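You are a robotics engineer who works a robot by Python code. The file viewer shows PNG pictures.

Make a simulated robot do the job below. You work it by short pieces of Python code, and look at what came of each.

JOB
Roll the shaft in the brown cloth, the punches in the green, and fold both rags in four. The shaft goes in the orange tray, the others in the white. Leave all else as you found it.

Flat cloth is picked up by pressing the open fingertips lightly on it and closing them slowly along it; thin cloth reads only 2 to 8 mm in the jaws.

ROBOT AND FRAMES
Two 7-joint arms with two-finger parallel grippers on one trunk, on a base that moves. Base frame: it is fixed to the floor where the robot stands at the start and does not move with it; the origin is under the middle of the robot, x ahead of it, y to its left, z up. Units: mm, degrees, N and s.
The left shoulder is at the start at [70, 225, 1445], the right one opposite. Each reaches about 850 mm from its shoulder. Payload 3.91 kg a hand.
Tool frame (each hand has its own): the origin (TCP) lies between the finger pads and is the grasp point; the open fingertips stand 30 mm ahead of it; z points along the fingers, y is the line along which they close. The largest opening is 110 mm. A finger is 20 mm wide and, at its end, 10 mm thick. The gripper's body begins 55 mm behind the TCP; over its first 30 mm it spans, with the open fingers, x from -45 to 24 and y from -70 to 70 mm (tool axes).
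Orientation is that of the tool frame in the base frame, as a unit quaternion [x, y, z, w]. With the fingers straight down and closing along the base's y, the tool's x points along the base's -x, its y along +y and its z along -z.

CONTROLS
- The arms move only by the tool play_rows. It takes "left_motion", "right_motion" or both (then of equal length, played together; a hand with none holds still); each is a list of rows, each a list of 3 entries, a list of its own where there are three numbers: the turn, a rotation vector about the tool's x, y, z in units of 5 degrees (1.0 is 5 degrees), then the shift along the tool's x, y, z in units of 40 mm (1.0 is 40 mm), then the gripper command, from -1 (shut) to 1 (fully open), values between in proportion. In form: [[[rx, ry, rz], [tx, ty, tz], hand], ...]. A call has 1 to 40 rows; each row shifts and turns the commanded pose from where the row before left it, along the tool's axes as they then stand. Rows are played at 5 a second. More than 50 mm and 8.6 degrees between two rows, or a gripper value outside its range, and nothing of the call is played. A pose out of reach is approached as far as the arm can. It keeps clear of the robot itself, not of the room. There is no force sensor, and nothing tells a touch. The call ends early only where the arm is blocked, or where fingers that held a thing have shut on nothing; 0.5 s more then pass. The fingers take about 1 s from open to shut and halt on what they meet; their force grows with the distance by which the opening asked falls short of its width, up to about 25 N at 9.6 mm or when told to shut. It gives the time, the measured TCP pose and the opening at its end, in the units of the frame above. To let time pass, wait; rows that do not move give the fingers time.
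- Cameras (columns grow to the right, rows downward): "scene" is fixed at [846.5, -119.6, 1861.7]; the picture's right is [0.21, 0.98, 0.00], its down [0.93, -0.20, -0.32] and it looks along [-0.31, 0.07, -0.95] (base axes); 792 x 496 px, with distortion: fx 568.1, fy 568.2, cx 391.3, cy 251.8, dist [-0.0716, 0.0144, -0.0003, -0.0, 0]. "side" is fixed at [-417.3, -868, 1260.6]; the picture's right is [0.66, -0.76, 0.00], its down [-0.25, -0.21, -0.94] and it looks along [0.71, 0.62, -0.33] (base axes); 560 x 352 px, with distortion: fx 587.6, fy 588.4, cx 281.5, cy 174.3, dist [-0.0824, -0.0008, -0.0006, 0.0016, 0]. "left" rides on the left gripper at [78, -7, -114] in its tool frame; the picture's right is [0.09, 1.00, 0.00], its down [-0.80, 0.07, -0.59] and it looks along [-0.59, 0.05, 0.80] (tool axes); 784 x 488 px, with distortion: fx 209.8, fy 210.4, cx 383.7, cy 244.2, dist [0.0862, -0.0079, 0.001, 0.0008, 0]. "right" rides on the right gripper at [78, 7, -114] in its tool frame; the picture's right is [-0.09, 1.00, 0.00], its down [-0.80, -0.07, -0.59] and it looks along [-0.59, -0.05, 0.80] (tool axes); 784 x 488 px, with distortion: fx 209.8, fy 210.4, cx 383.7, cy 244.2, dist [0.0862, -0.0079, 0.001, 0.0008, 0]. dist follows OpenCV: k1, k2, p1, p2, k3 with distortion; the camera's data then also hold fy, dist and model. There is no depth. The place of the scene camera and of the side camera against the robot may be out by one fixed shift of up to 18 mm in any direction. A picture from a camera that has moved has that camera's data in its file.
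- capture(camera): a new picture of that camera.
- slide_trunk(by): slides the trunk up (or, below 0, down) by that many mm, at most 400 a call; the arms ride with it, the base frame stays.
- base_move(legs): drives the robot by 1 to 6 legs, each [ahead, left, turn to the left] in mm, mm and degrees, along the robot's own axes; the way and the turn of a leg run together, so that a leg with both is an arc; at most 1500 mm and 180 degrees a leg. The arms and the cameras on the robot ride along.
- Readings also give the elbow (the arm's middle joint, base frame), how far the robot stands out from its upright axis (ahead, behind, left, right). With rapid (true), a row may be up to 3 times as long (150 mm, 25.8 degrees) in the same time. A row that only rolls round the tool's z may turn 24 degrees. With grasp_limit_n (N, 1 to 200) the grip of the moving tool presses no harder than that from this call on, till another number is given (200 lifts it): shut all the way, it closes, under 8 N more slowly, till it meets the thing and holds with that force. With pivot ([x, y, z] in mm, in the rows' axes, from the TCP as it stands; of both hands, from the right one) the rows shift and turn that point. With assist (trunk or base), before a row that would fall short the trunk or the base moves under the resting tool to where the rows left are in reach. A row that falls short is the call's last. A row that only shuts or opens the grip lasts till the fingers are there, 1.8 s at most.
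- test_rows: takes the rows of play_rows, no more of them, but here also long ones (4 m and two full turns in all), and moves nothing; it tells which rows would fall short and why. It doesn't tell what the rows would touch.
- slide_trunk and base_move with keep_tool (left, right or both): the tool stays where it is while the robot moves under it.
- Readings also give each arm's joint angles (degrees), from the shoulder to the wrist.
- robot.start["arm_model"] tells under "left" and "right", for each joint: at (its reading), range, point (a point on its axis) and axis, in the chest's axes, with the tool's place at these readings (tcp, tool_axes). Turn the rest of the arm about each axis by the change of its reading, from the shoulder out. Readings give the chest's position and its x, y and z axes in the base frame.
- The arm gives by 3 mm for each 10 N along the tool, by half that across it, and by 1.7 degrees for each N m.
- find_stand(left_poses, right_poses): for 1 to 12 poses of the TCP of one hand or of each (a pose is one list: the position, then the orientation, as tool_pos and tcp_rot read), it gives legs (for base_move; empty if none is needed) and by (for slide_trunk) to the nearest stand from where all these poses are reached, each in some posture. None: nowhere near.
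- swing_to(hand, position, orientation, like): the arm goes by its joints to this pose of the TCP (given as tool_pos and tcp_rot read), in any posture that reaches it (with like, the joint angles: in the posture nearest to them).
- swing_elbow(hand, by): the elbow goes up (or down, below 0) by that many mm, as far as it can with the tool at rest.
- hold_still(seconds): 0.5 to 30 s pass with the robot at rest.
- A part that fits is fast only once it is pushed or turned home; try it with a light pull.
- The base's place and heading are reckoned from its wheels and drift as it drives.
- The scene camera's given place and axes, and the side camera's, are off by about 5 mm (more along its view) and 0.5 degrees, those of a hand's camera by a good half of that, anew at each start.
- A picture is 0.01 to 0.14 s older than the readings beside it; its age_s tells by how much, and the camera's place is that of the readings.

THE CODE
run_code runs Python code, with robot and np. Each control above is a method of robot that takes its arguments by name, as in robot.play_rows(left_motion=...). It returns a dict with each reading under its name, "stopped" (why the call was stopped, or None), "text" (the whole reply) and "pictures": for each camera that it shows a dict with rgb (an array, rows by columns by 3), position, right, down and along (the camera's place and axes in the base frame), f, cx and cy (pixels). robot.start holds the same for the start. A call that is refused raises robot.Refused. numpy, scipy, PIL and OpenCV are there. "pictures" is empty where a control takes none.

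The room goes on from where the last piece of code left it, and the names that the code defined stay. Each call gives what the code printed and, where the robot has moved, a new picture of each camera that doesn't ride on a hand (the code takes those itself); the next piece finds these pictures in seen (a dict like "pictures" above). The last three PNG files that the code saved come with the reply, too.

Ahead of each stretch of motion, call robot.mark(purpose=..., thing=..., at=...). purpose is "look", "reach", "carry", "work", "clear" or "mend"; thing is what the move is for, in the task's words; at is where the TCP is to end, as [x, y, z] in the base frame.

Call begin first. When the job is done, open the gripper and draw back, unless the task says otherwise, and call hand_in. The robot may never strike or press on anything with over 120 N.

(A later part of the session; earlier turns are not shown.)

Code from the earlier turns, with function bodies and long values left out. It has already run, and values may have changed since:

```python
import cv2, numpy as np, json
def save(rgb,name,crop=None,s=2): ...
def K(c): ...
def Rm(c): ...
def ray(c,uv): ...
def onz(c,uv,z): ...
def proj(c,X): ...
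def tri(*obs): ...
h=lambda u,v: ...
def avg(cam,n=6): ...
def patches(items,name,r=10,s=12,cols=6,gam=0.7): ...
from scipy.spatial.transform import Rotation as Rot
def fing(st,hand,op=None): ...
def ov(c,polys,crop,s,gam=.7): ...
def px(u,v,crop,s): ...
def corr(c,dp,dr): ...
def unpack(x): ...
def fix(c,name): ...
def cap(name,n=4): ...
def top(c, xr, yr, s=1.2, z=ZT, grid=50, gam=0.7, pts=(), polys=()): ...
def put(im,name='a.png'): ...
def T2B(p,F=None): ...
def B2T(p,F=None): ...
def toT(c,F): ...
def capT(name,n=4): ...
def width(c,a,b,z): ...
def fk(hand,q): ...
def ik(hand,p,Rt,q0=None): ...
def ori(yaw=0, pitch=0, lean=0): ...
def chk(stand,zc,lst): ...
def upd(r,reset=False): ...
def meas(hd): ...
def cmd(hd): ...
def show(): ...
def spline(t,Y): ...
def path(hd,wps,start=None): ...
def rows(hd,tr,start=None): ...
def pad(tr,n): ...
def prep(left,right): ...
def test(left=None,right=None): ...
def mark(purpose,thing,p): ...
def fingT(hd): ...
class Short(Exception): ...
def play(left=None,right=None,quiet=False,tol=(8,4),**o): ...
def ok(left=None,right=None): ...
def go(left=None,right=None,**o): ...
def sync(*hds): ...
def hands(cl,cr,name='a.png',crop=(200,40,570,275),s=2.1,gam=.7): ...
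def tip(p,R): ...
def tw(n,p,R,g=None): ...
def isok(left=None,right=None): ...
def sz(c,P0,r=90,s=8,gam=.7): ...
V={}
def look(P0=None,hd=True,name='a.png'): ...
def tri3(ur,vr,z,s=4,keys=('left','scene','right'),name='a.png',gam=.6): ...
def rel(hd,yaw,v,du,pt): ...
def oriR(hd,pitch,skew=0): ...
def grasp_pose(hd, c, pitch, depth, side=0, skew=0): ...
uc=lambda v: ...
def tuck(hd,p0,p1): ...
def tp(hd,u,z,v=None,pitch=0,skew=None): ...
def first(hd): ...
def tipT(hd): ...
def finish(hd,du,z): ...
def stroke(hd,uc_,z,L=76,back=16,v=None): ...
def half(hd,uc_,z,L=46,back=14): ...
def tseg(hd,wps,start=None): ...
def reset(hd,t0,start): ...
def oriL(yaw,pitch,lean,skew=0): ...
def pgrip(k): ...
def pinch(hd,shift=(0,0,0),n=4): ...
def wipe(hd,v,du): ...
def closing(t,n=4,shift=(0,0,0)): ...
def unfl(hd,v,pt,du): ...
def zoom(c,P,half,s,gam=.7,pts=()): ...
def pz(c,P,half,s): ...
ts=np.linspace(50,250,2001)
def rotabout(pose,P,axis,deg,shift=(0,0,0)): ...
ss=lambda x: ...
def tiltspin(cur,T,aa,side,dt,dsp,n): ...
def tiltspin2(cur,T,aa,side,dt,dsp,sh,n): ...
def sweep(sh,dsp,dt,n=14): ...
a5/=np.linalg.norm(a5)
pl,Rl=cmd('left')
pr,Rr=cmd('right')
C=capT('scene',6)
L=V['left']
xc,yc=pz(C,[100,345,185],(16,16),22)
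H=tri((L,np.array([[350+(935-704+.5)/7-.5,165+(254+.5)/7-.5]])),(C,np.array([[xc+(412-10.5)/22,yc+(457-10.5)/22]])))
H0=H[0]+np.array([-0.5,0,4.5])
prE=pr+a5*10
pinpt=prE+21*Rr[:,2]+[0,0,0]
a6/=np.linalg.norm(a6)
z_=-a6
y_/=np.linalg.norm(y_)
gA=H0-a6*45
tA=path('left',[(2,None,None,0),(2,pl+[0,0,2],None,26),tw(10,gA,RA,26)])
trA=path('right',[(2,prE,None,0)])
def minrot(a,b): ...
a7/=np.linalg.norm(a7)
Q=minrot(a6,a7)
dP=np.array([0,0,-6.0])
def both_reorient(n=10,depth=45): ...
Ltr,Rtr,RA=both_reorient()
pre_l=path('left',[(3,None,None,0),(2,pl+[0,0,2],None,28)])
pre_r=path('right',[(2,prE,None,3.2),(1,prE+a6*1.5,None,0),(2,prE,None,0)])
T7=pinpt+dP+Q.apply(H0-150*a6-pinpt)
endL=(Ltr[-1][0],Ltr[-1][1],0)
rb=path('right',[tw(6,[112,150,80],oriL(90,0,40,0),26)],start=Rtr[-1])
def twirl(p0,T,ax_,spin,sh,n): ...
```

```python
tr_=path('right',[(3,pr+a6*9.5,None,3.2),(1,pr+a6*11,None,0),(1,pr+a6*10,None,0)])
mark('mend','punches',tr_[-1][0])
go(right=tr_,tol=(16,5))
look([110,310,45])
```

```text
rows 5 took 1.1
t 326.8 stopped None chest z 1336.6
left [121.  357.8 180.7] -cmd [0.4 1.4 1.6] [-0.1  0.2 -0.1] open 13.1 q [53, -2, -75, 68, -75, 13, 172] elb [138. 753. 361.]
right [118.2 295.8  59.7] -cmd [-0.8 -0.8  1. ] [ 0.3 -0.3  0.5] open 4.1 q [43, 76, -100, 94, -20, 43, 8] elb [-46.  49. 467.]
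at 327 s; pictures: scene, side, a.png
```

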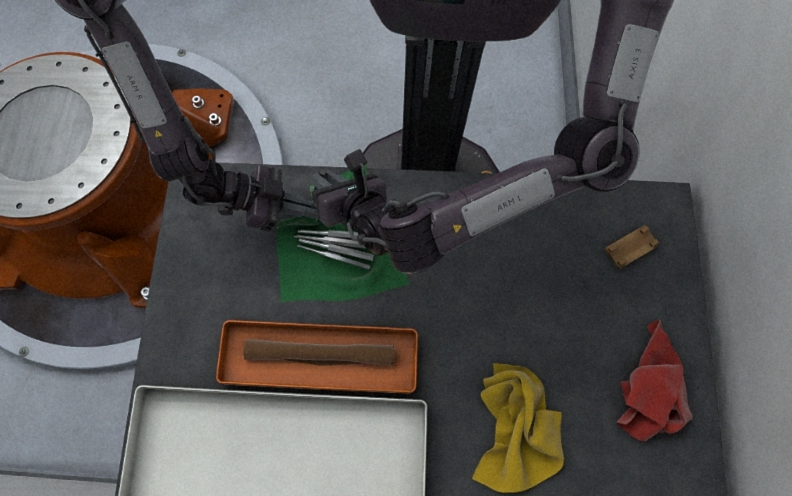

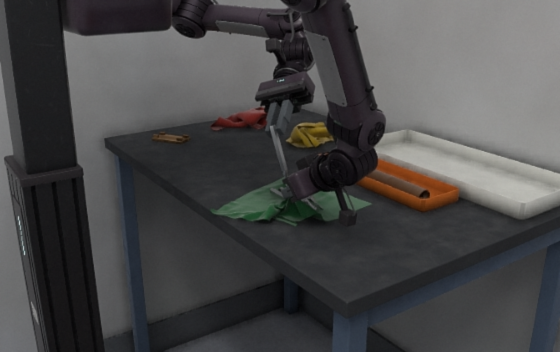

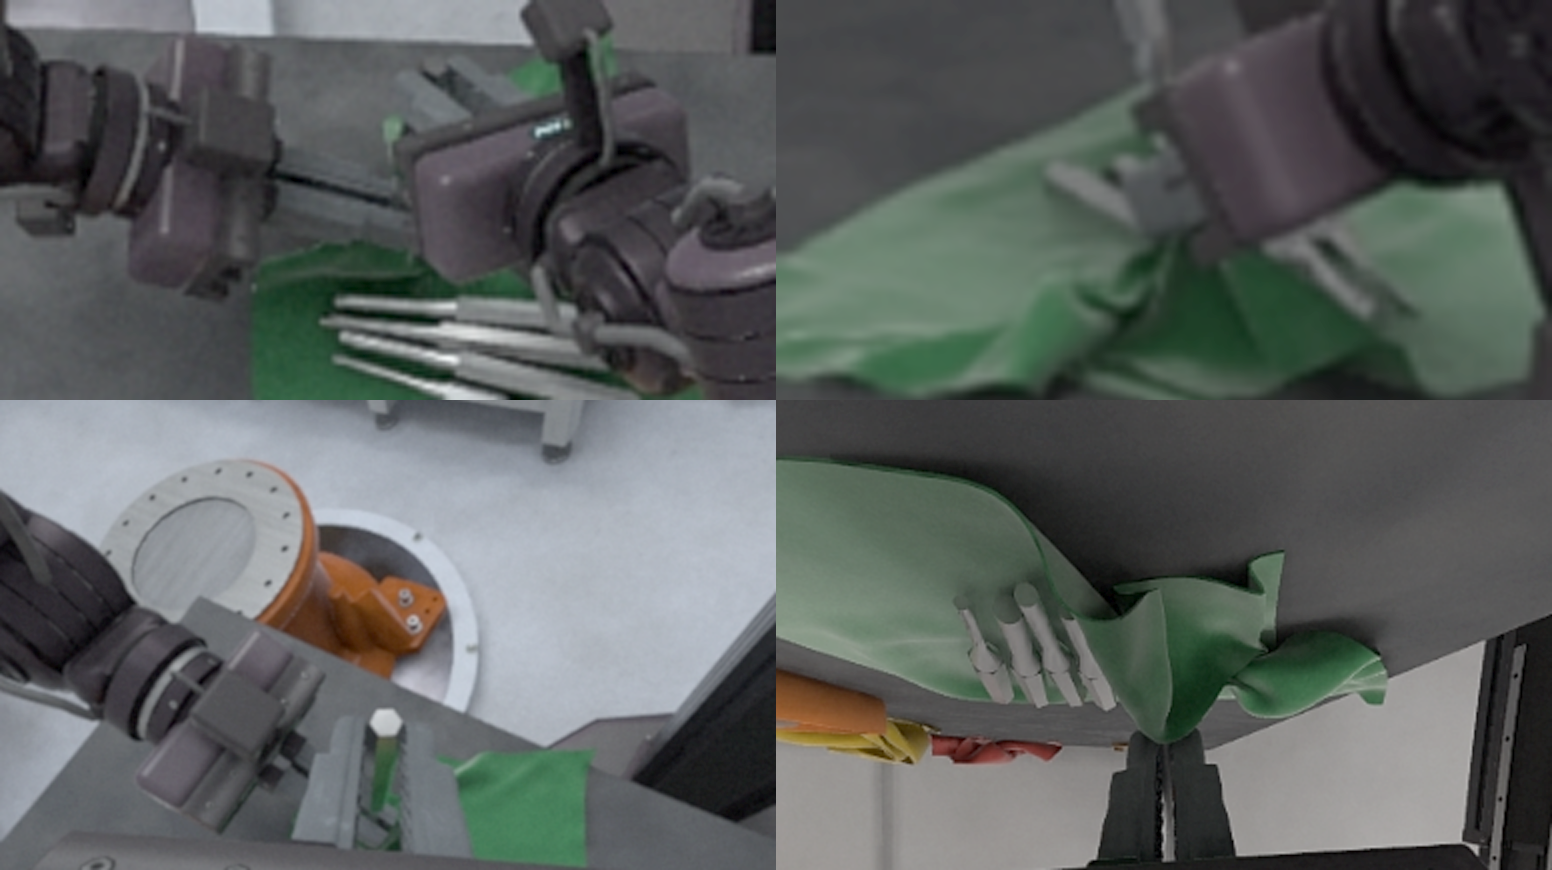

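```python
prE,Rr=cmd('right')
Ltr,Rtr,RA=both_reorient()
a=[(pl+[0,0,1.5],Rl,16),(pl+[0,0,3],Rl,28),(pl+[0,0,1.5],Rl,28)]+Ltr
b=[(prE,Rr,0)]*3+Rtr
mark('mend','punches',a[-1][0])
go(left=a,right=b,tol=(10,4))
look([130,330,80])
put(ov(V['left'],[],(320,150,450,280),7),'c.png')
```

```text
rows 13 took 2.9
t 329.7 stopped None chest z 1336.7
left [156.7 368.  152.6] -cmd [-0.3  0.4  2.5] [-1.5  1.8 -0.8] open 28.3 q [44, -6, -62, 70, -84, -23, 173] elb [111. 738. 332.]
right [122.6 298.4  55.9] -cmd [ 0.4 -0.7  0.2] [ 0.3 -0.2  0. ] open 3.9 q [49, 73, -98, 96, -38, 32, 28] elb [-28.  55. 465.]
at 330 s; pictures: scene, side, a.png, c.png
```

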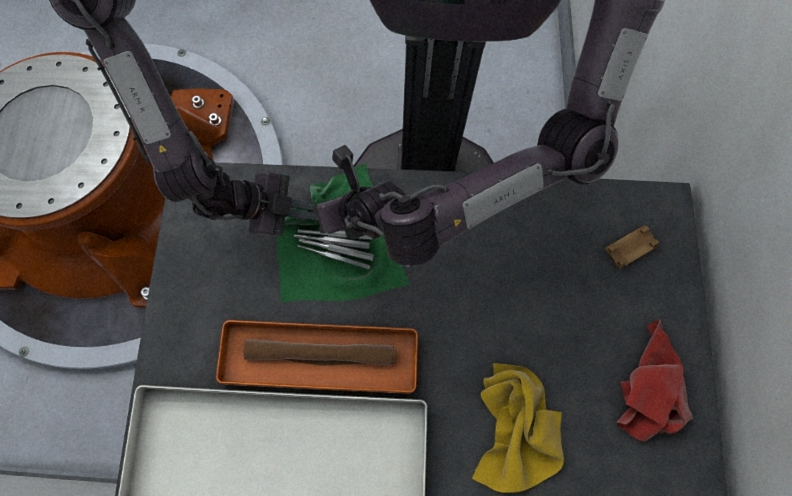

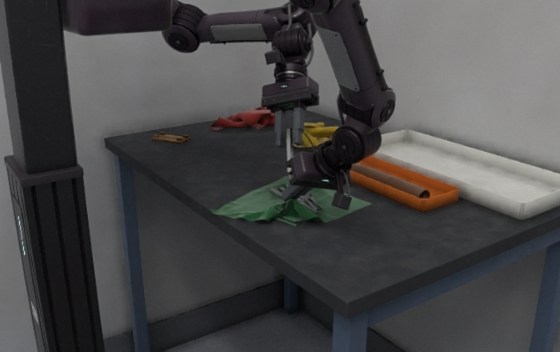

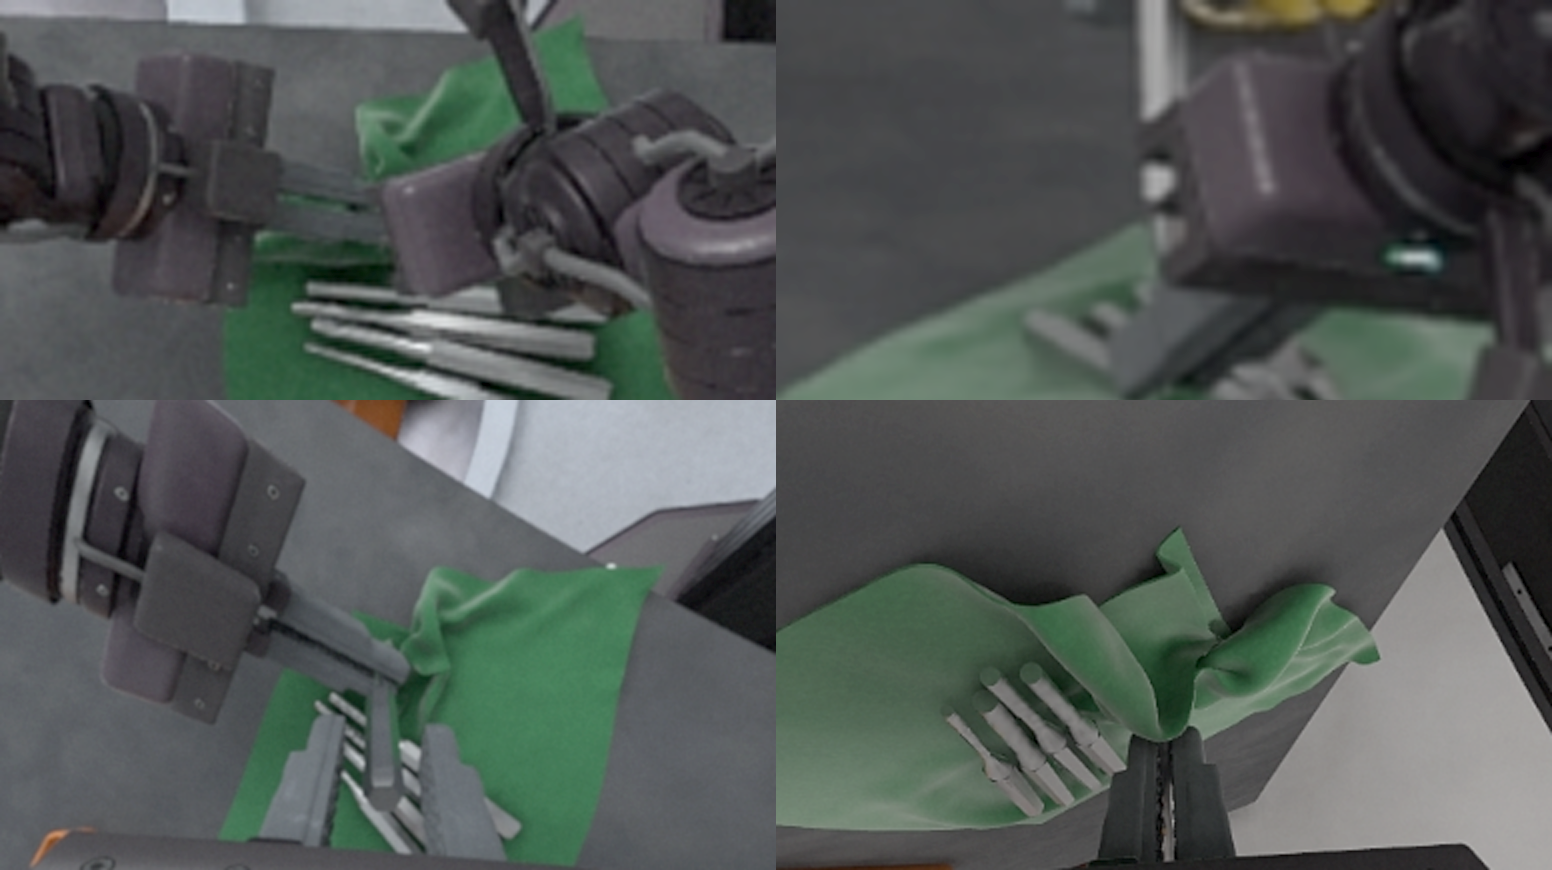

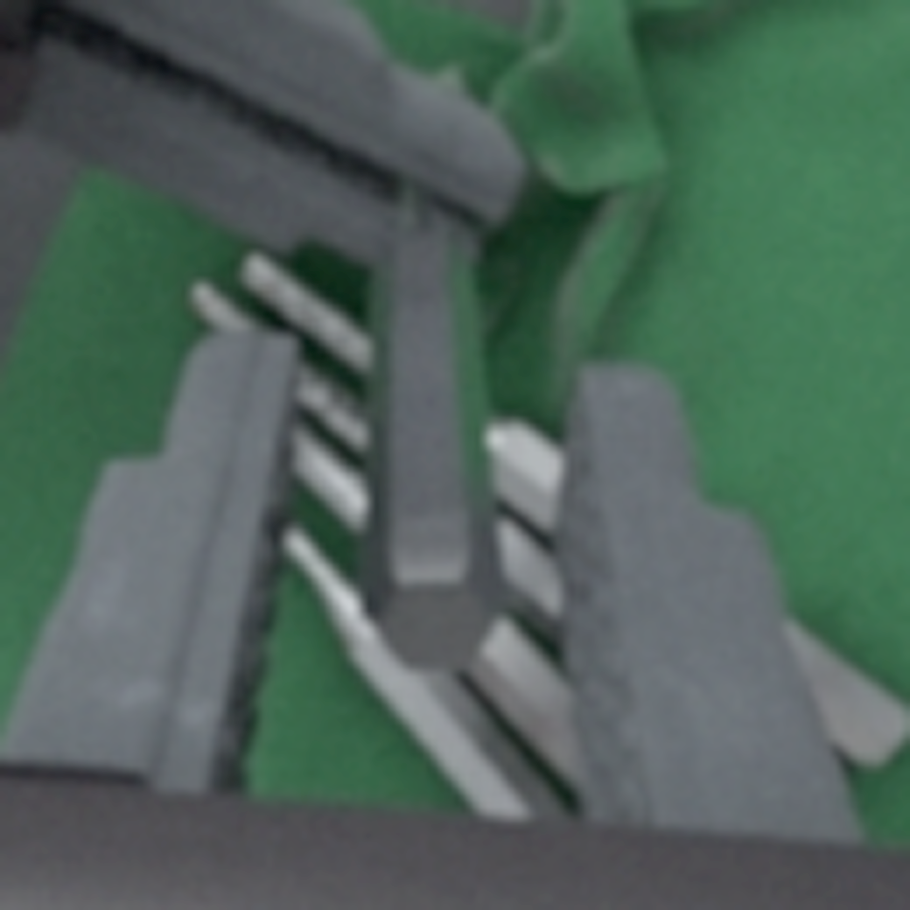

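```python
L=V['left'];S=capT('side',6)
pR,RR_=meas('right');pinpt2=pR+21*RR_[:,2];print(pinpt2)
uvH=np.array([[320+(430+.5)/7-.5,150+(622+.5)/7-.5]])
d=ray(L,uvH)[0];o=np.array(L['position']);P=o+ts[:,None]*d
dist=np.linalg.norm(P-pinpt2,axis=1)
for want in (135,141.5):
    i=np.argmin(abs(dist-want)+(ts>170)*1e3);print(want,P[i].round(1),((P[i]-pinpt2)/dist[i]).round(3),ts[i])
Hh=pinpt2+a7*141.5
print(Hh,proj(L,np.array([Hh,pinpt2])),uvH)
put(zoom(S,pinpt2+a7*80,(35,50),10,pts=[pinpt2,Hh,Hh-a7*90,Hh-a7*45]),'a.png')
put(zoom(L,pinpt2+a7*90,(50,55),9,pts=[pinpt2,Hh,Hh-a7*90,Hh-a7*45]),'b.png')
```

```text
[119.48400215 313.72747122  41.82741429]
135 [158.7 369.8 158.2] [0.291 0.415 0.862] 130.5
141.5 [157.4 370.9 165.6] [0.268 0.404 0.875] 122.9
[161.95235244 373.18316163 163.00377379] [[380.91262844 246.59595522]
 [382.24945956 176.37758875]] [[381.         238.42857143]]
at 330 s; pictures: a.png, b.png
```

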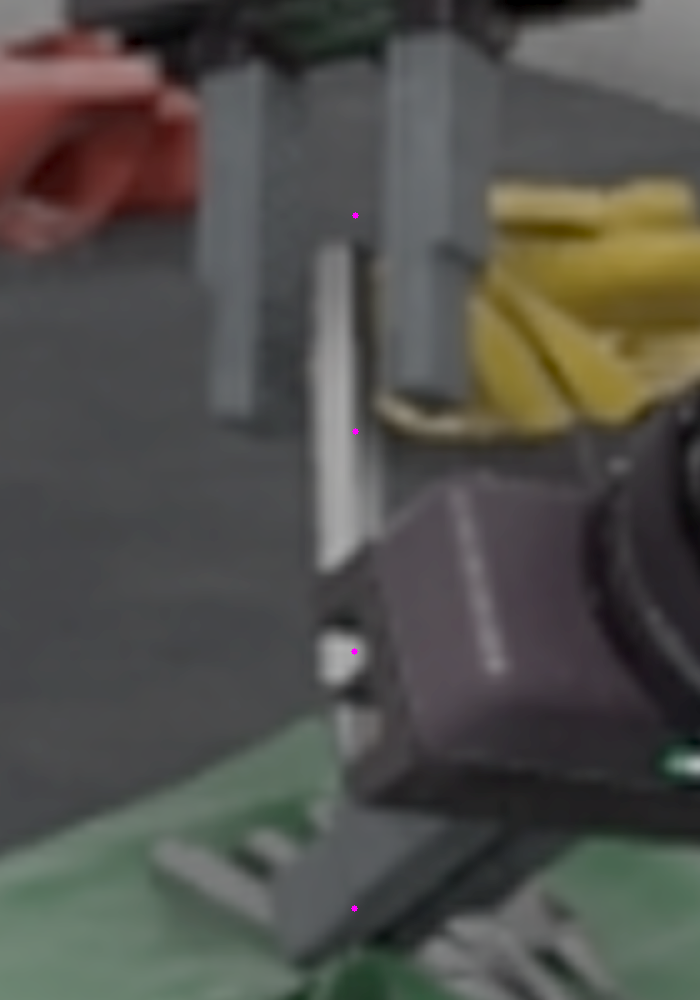

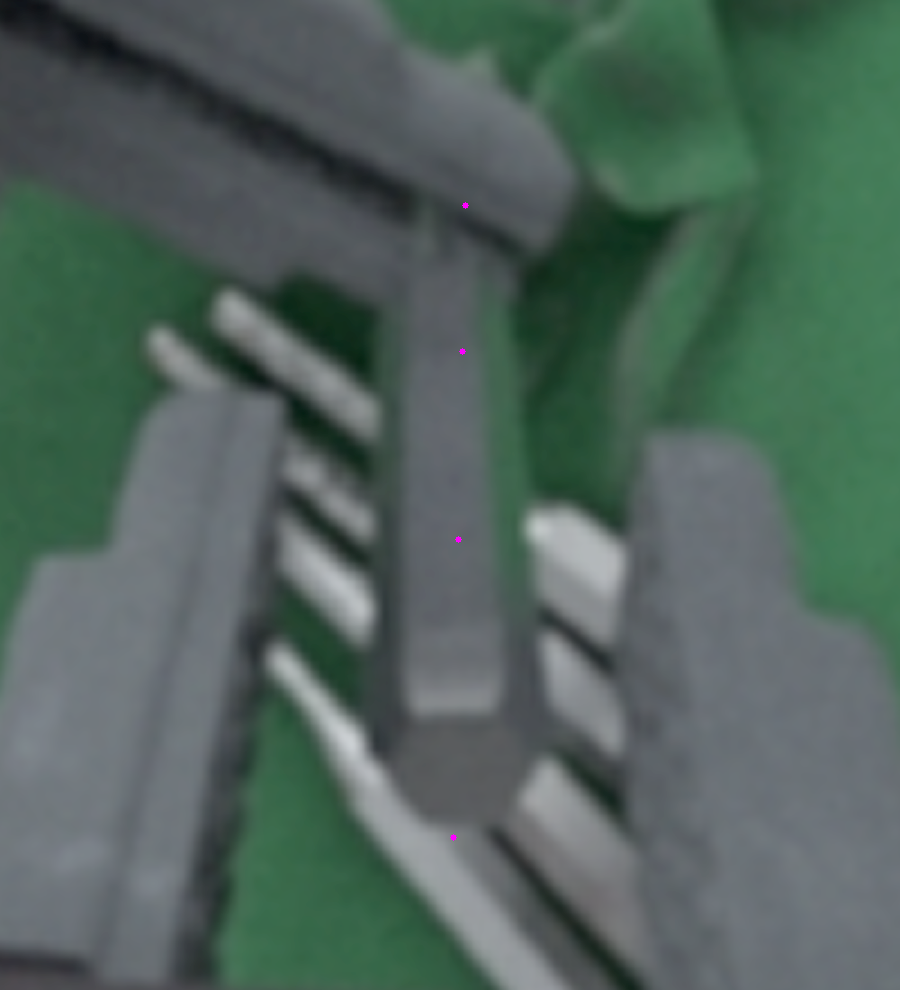

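```python
H8=np.array([158.7,369.8,158.2]);a8=H8-np.array([120,310,43.7]);a8/=np.linalg.norm(a8);T8=H8-150*a8;print(T8)
pl,Rl=cmd('left');pr,Rr=cmd('right')
z_=-a8;y_=Rot.from_rotvec(np.radians(-14)*a8).apply(Rl[:,1]);y_=y_-z_*(y_@z_);y_/=np.linalg.norm(y_)
RB=np.column_stack([np.cross(y_,z_),y_,z_])
offL=np.array([0.2,0.9,1.8])
gB=H8-a8*46-offL
a=path('left',[tw(3,gB+a8*5,RB,24)])
a+=closing(a,2,-a8*5)
b=[(pr,Rr,0)]*len(a)
b2=path('right',[(2,pr-Rr[:,2]*4,None,16),(3,pr-Rr[:,2]*35,None,18),tw(5,[100,150,70],oriL(90,0,30,0),22)])
mark('mend','punches',a[-1][0])
go(left=pad(a,len(a)+len(b2)),right=b+b2,tol=(10,4))
look([110,310,40])
put(ov(V['left'],[],(320,110,450,280),6),'c.png')
```

```text
[115.65152694 303.28065403  30.83436265]
rows 16 took 3.7
t 333.4 stopped None chest z 1337.4
left [153.  361.5 145.5] -cmd [-0.9 -0.3  2.7] [-1.6  1.6 -0.7] open 13.3 q [48, -3, -70, 73, -76, -17, 161] elb [122. 750. 343.]
right [100.8 134.3  96. ] -cmd [ 0.8 -0.7  0. ] [-0.   0.2  0.4] open 21.6 q [52, 94, -96, 99, -44, 26, 3] elb [-107.   35.  537.]
at 333 s; pictures: scene, side, a.png, c.png
```

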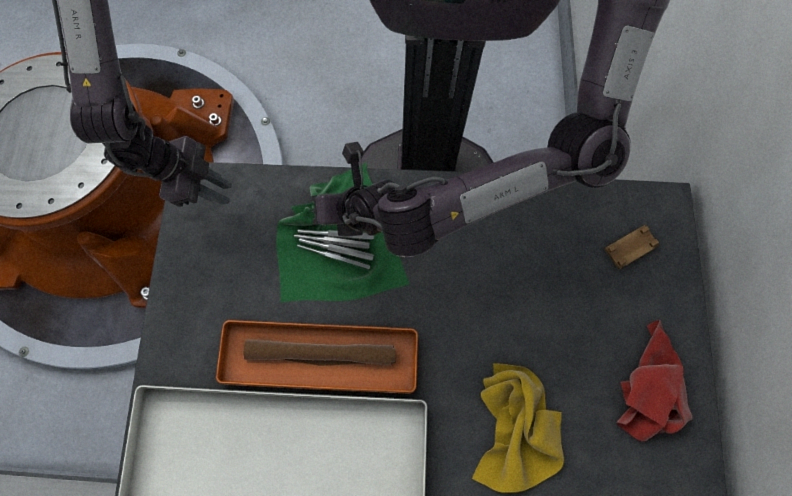

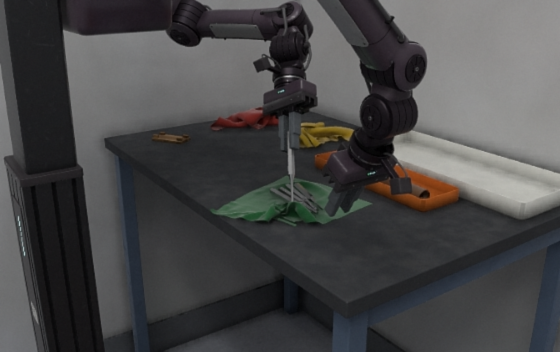

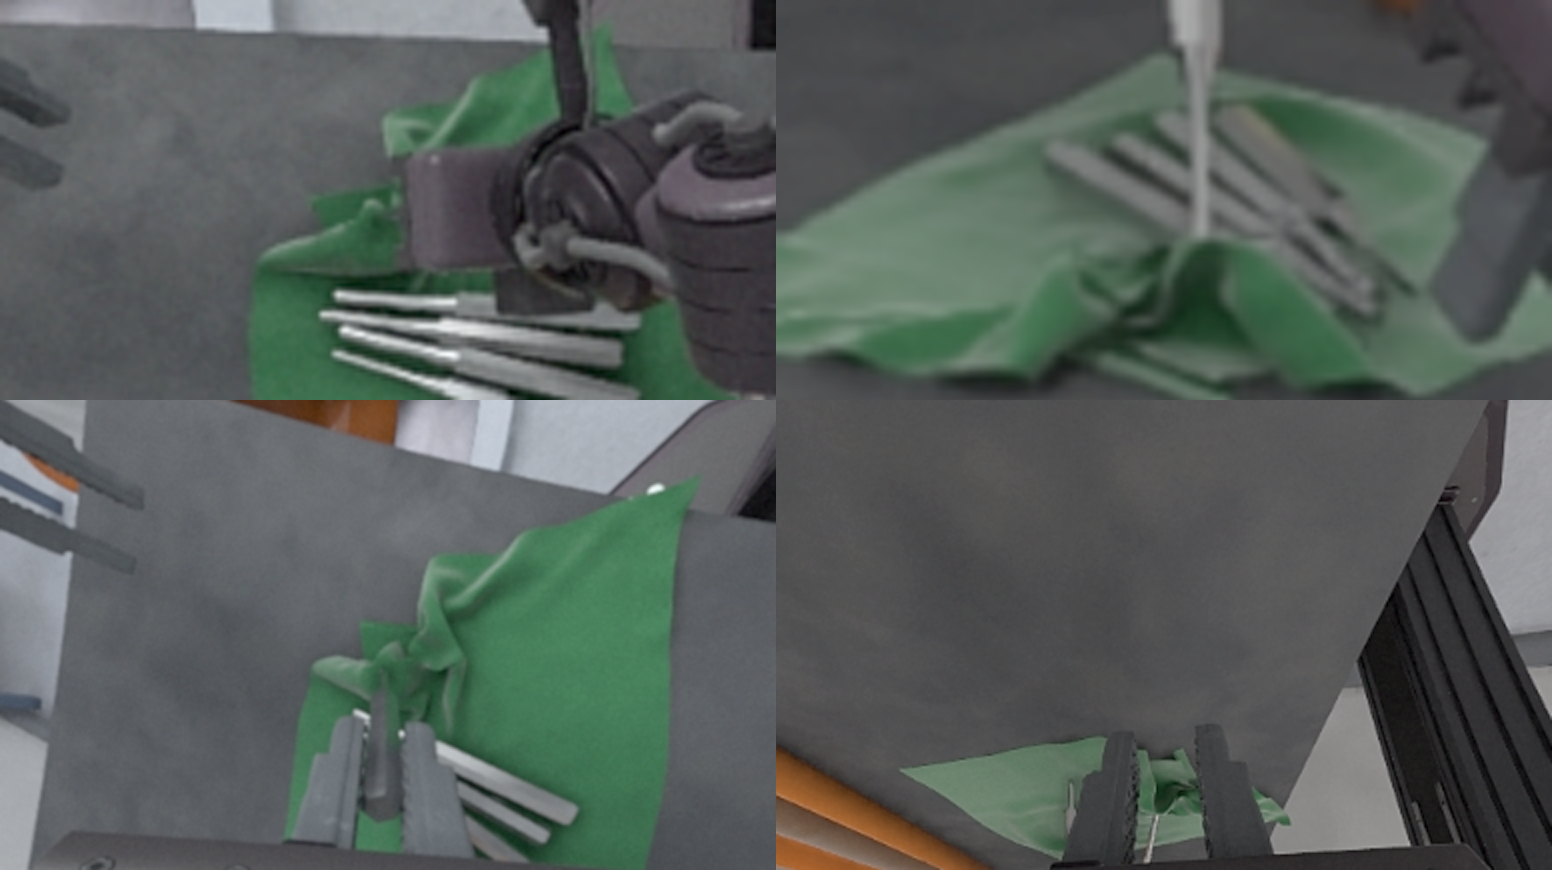

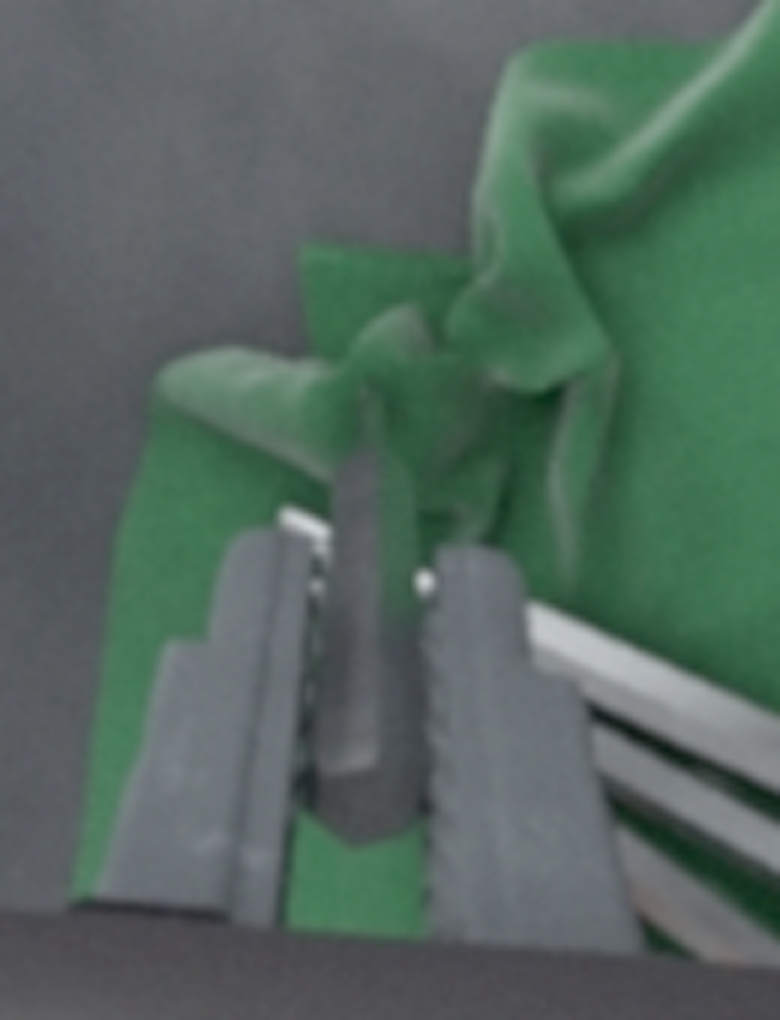

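```python
sync('left')
pl,Rl=cmd('left');a9=-Rl[:,2];T9=pl+Rl[:,2]*(30+104);print(T9,a9)
p0=(pl,Rl,0)
dirn=np.array([-0.6,-0.8,0])
down=[(pl+np.array([0,0,-(T9[2]-6)])*ss(i/4)+dirn*8*ss(i/4),Rl,0) for i in range(1,5)]
T10=T9+[0,0,-(T9[2]-6)]+dirn*8
sw=twirl(down[-1],T10,a9,-300,dirn*88,20)
print(isok(down+sw,None))
mark('mend','punches',sw[-1][0])
go(left=down+sw[:10],tol=(10,4))
look([90,280,20])
put(ov(V['left'],[],(320,110,450,280),6),'c.png')
```

```text
[110.66309904 299.55031223  34.49129781] [0.31592526 0.46250007 0.82842315]
True
Traceback (most recent call last):
  File "code129", line 10, in <module>
    go(left=down+sw[:10],tol=(10,4))
    ~~^^^^^^^^^^^^^^^^^^^^^^^^^^^^^^
  File "code16", line 7, in go
    ok(left,right);return play(left,right,**o)
                          ~~~~^^^^^^^^^^^^^^^^
  File "code13", line 6, in play
    r=robot.play_rows(**kw,**o);t0=STATE['t'];upd(r);LAST['r']=r
Refused: row 5 steps farther than a row can; nothing moved
at 333 s; pictures: scene, side
```

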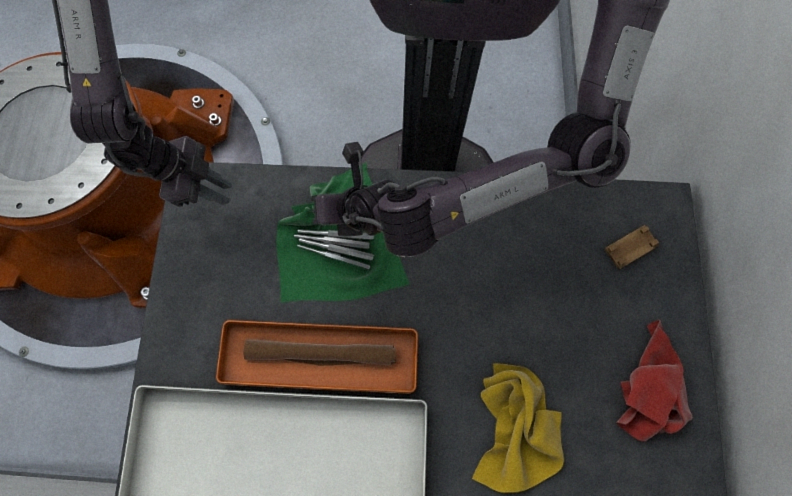

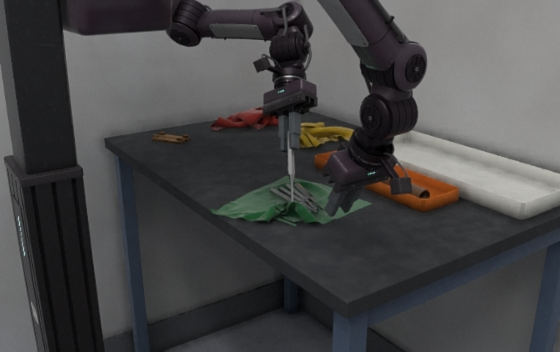

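```python
zt=9
down=[(pl+np.array([0,0,-(T9[2]-zt)])*ss(i/4)+dirn*8*ss(i/4),Rl,0) for i in range(1,5)]
T10=T9+[0,0,-(T9[2]-zt)]+dirn*8
sw=twirl(down[-1],T10,a9,-300,dirn*88,36)
go(left=down+sw[:18],tol=(10,4))
look([90,280,20])
put(ov(V['left'],[],(320,110,450,280),6),'c.png')
```

```text
rows 22 took 4.8
t 338.2 stopped None chest z 1336.9
left [121.7 320.3 120.3] -cmd [-0.1  0.4  0.3] [ 0.3 -0.2 -0.1] open 13.3 q [68, -10, -104, 74, -49, 6, 32] elb [167. 717. 425.]
right [100.7 134.4  96.1] -cmd [ 0.7 -0.6  0.1] [ 0.1 -0.2  0.3] open 21.6 q [52, 94, -96, 99, -44, 26, 3] elb [-109.   36.  537.]
at 339 s; pictures: scene, side, a.png, c.png
```

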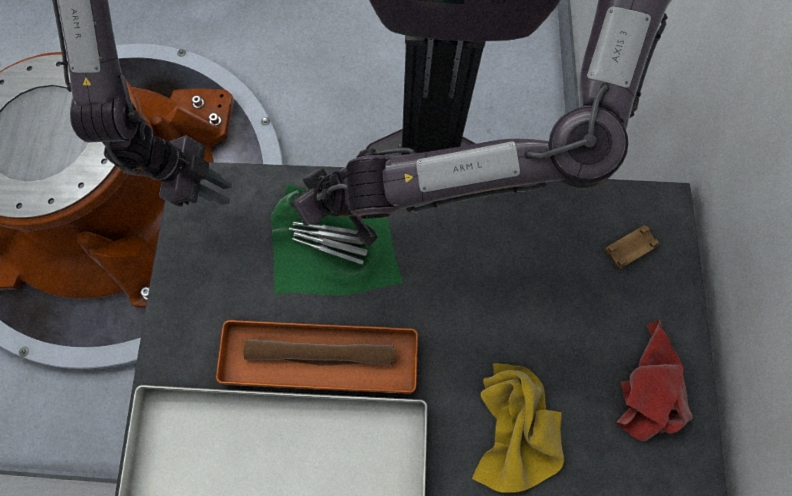

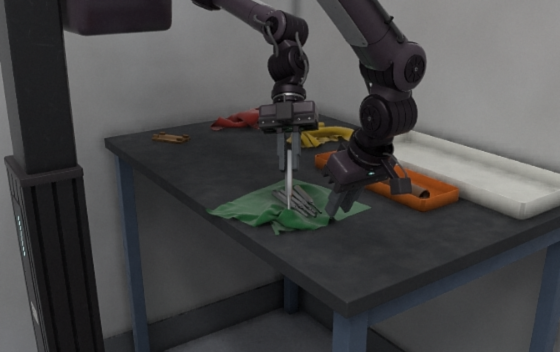

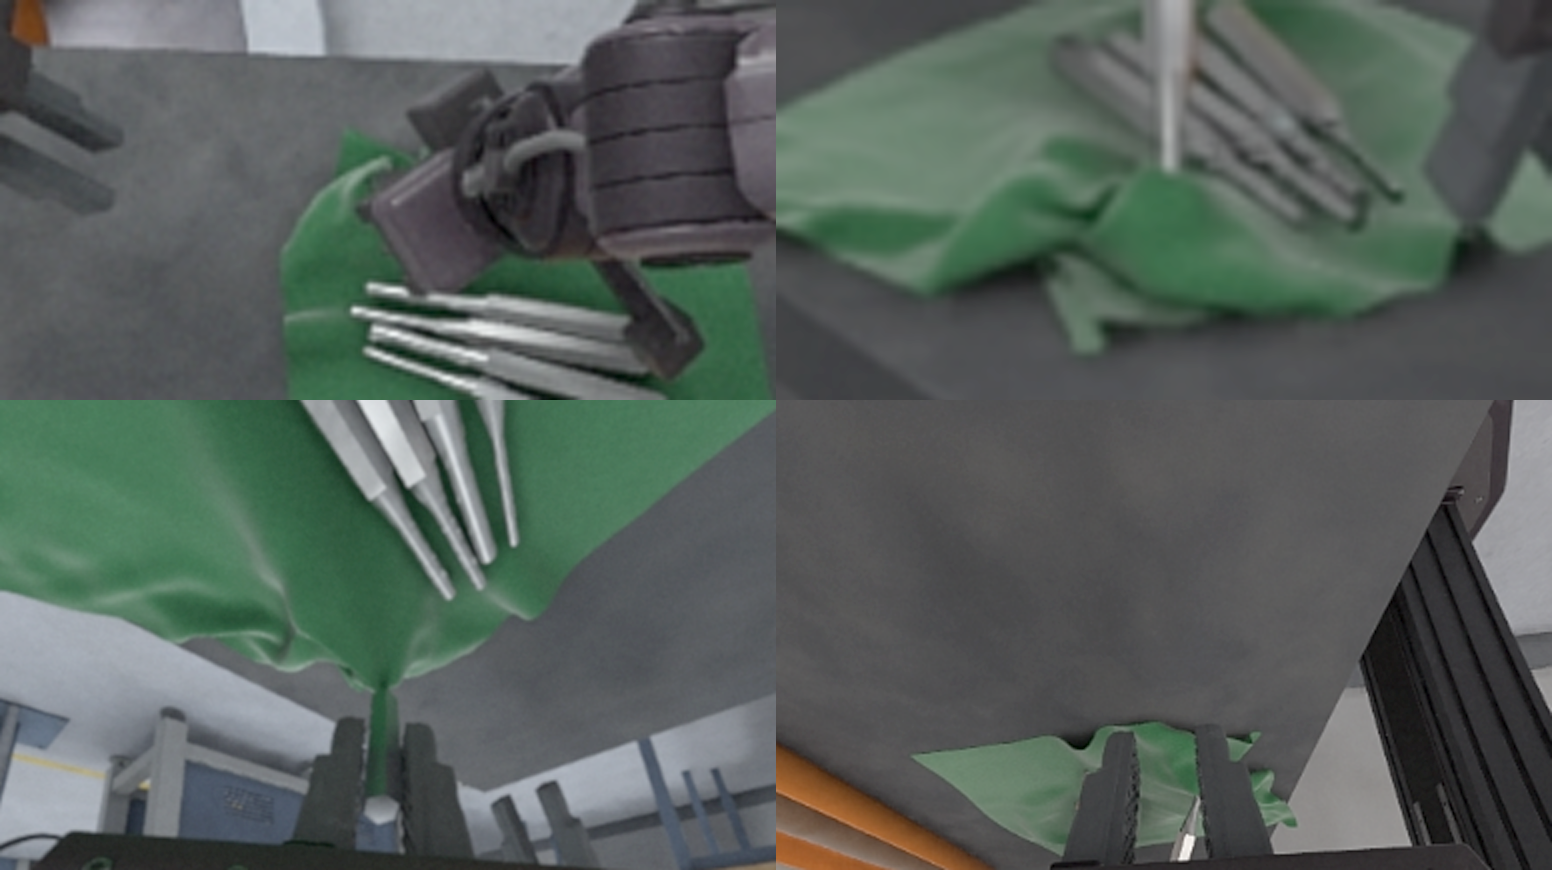

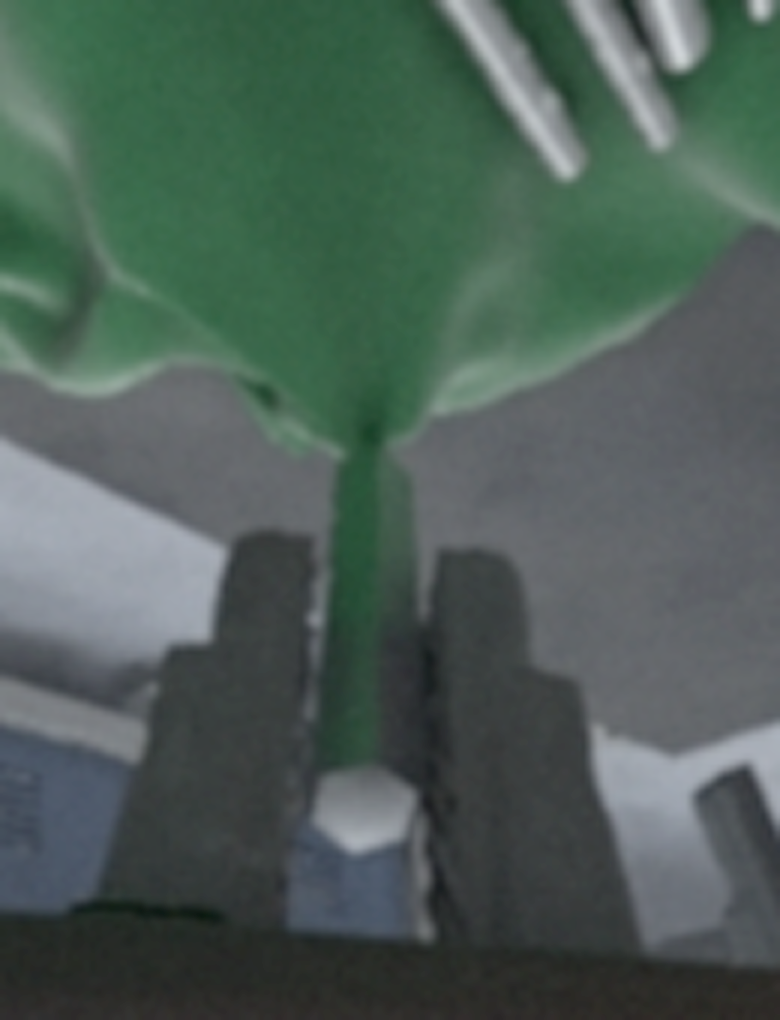

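```python
pl,Rl=cmd('left');Tn=pl+Rl[:,2]*134;print(Tn)
RC=ori(90,0,-60)
Tg=np.array([90,297,7.0])
n=22
rv=Rot.from_matrix(RC@Rl.T).as_rotvec();print(np.degrees(np.linalg.norm(rv)))
z0=Rl[:,2];z1=RC[:,2];Qz=minrot(z0,z1)
spin=Rot.from_matrix((Qz.as_matrix()@Rl).T@RC).as_rotvec()[2];print(np.degrees(spin))
t=[]
for i in range(1,n+1):
    k=ss(i/n);k2=np.clip((i/n)*1.12-0.06,0,1)
    Rk=Rot.from_rotvec(Qz.as_rotvec()*k).as_matrix()@Rl@Rot.from_rotvec([0,0,spin*k2]).as_matrix()
    Tk=Tn+(Tg-Tn)*k
    t.append((Tk-Rk[:,2]*134,Rk,0))
print(isok(t,None))
cam=[p+R@np.array([78,-7,-114]) for p,R,g in t];print(min(c[2] for c in cam), min(min((p+R@np.array([x,y,-55]))[2] for x in(-45,24) for y in(-70,70)) for p,R,g in t))
mark('mend','punches',t[-1][0])
go(left=t,tol=(10,4))
look([90,320,20])
put(top(V['scene'],(-20,330),(190,530),3,z=3,grid=20),'b.png')
put(ov(V['left'],[],(260,60,500,280),4),'c.png')
```

```text
[ 79.46309904 257.95031223   9.        ]
143.1738890309863
141.26871129686452
True
170.6789193970472 51.68644754490096
rows 22 took 5.8
t 344.0 stopped None chest z 1336.9
left [ 89.  413.7  74.3] -cmd [-1.   0.7  0.3] [-0.2 -0.   0.2] open 13.3 q [58, 20, -126, 99, 11, -6, -129] elb [132. 873. 373.]
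right [100.5 134.5  96. ] -cmd [ 0.5 -0.5  0. ] [ 0.1 -0.2  0.3] open 21.6 q [52, 94, -96, 99, -44, 26, 3] elb [-108.   35.  537.]
at 344 s; pictures: scene, side, a.png, b.png, c.png
```

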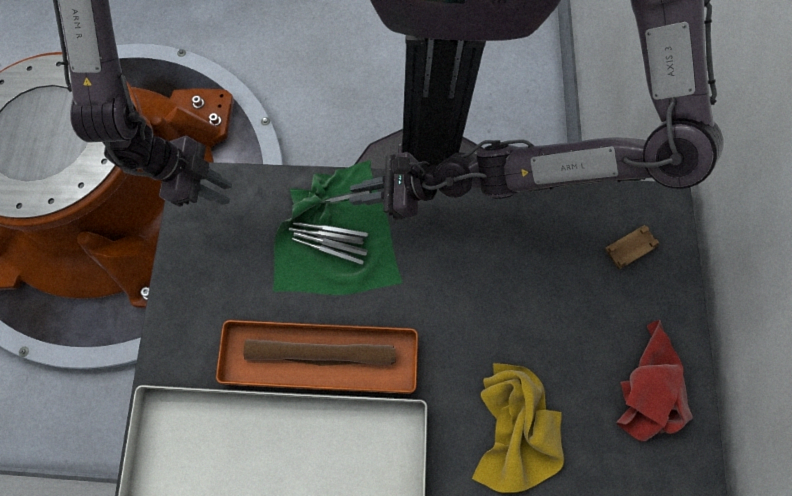

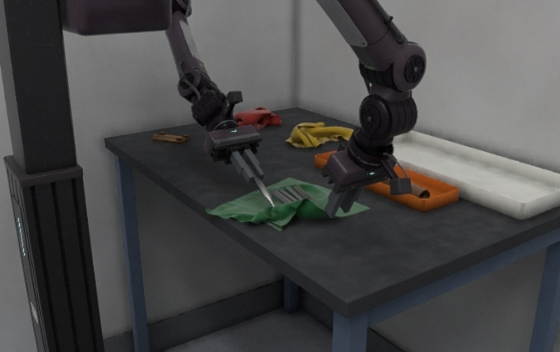

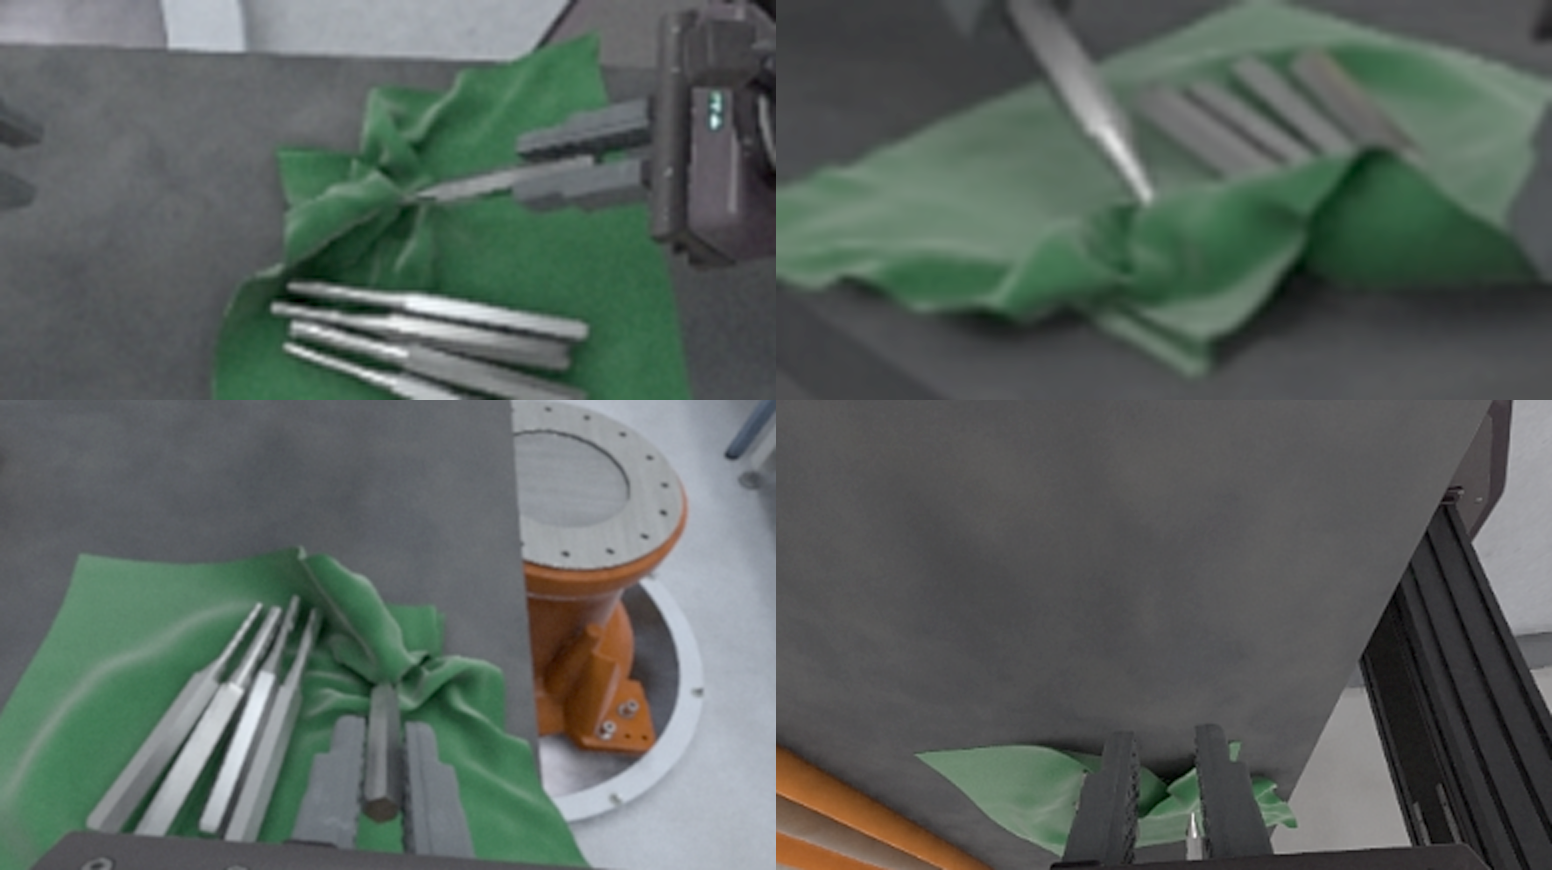

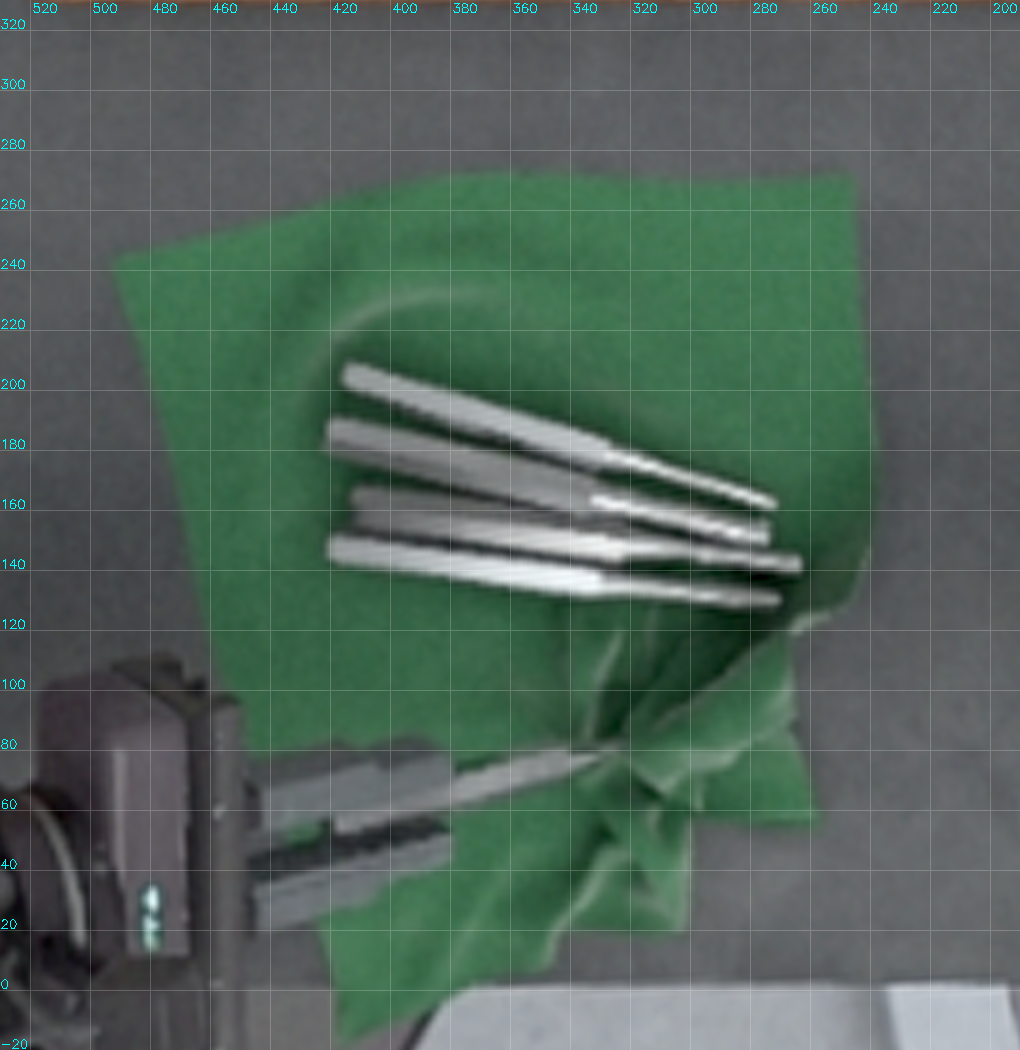

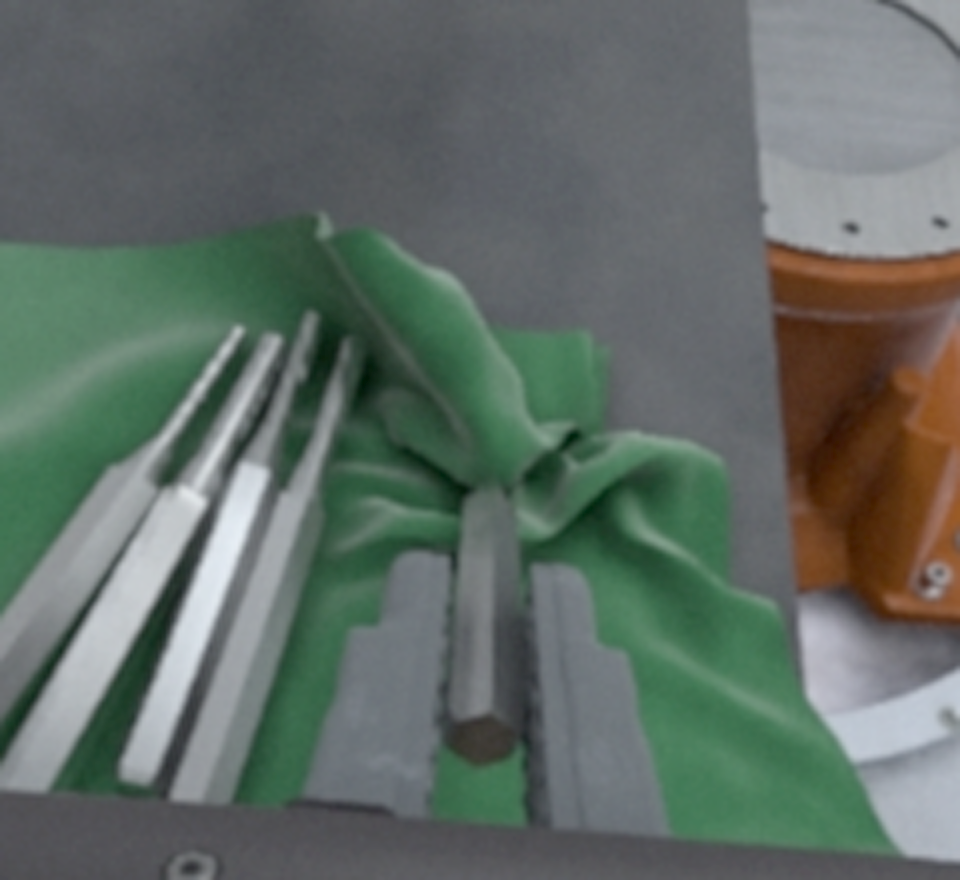

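```python
pl,Rl=cmd('left')
res={}
for yaw in (0,180,20,160):
    Ra=ori(yaw,0,0);Rb_=ori(yaw-6,0,0)
    A=np.array([251,378,-1.2]);B=A+[46,16,0]
    try:
        tr_=path('right',[tw(9,[190,240,75],ori((90+yaw)/2,0,14),60),tw(9,A+[0,0,25],Ra,96),tw(3,A,Ra,96)])
        tr2=path('right',[tw(10,B,Rb_,96)],start=tr_[-1])
        tl_=[(pl,Rl,0)]*len(tr_)+path('left',[(10,pl+[13,20,1],None,None)])
        print(yaw,isok(tl_,tr_+tr2));res[yaw]=(tl_,tr_,tr2)
    except Exception as e: print(yaw,e)
```

```text
0 True
180 True
20 True
160 True
at 344 s; pictures: scene, side
```

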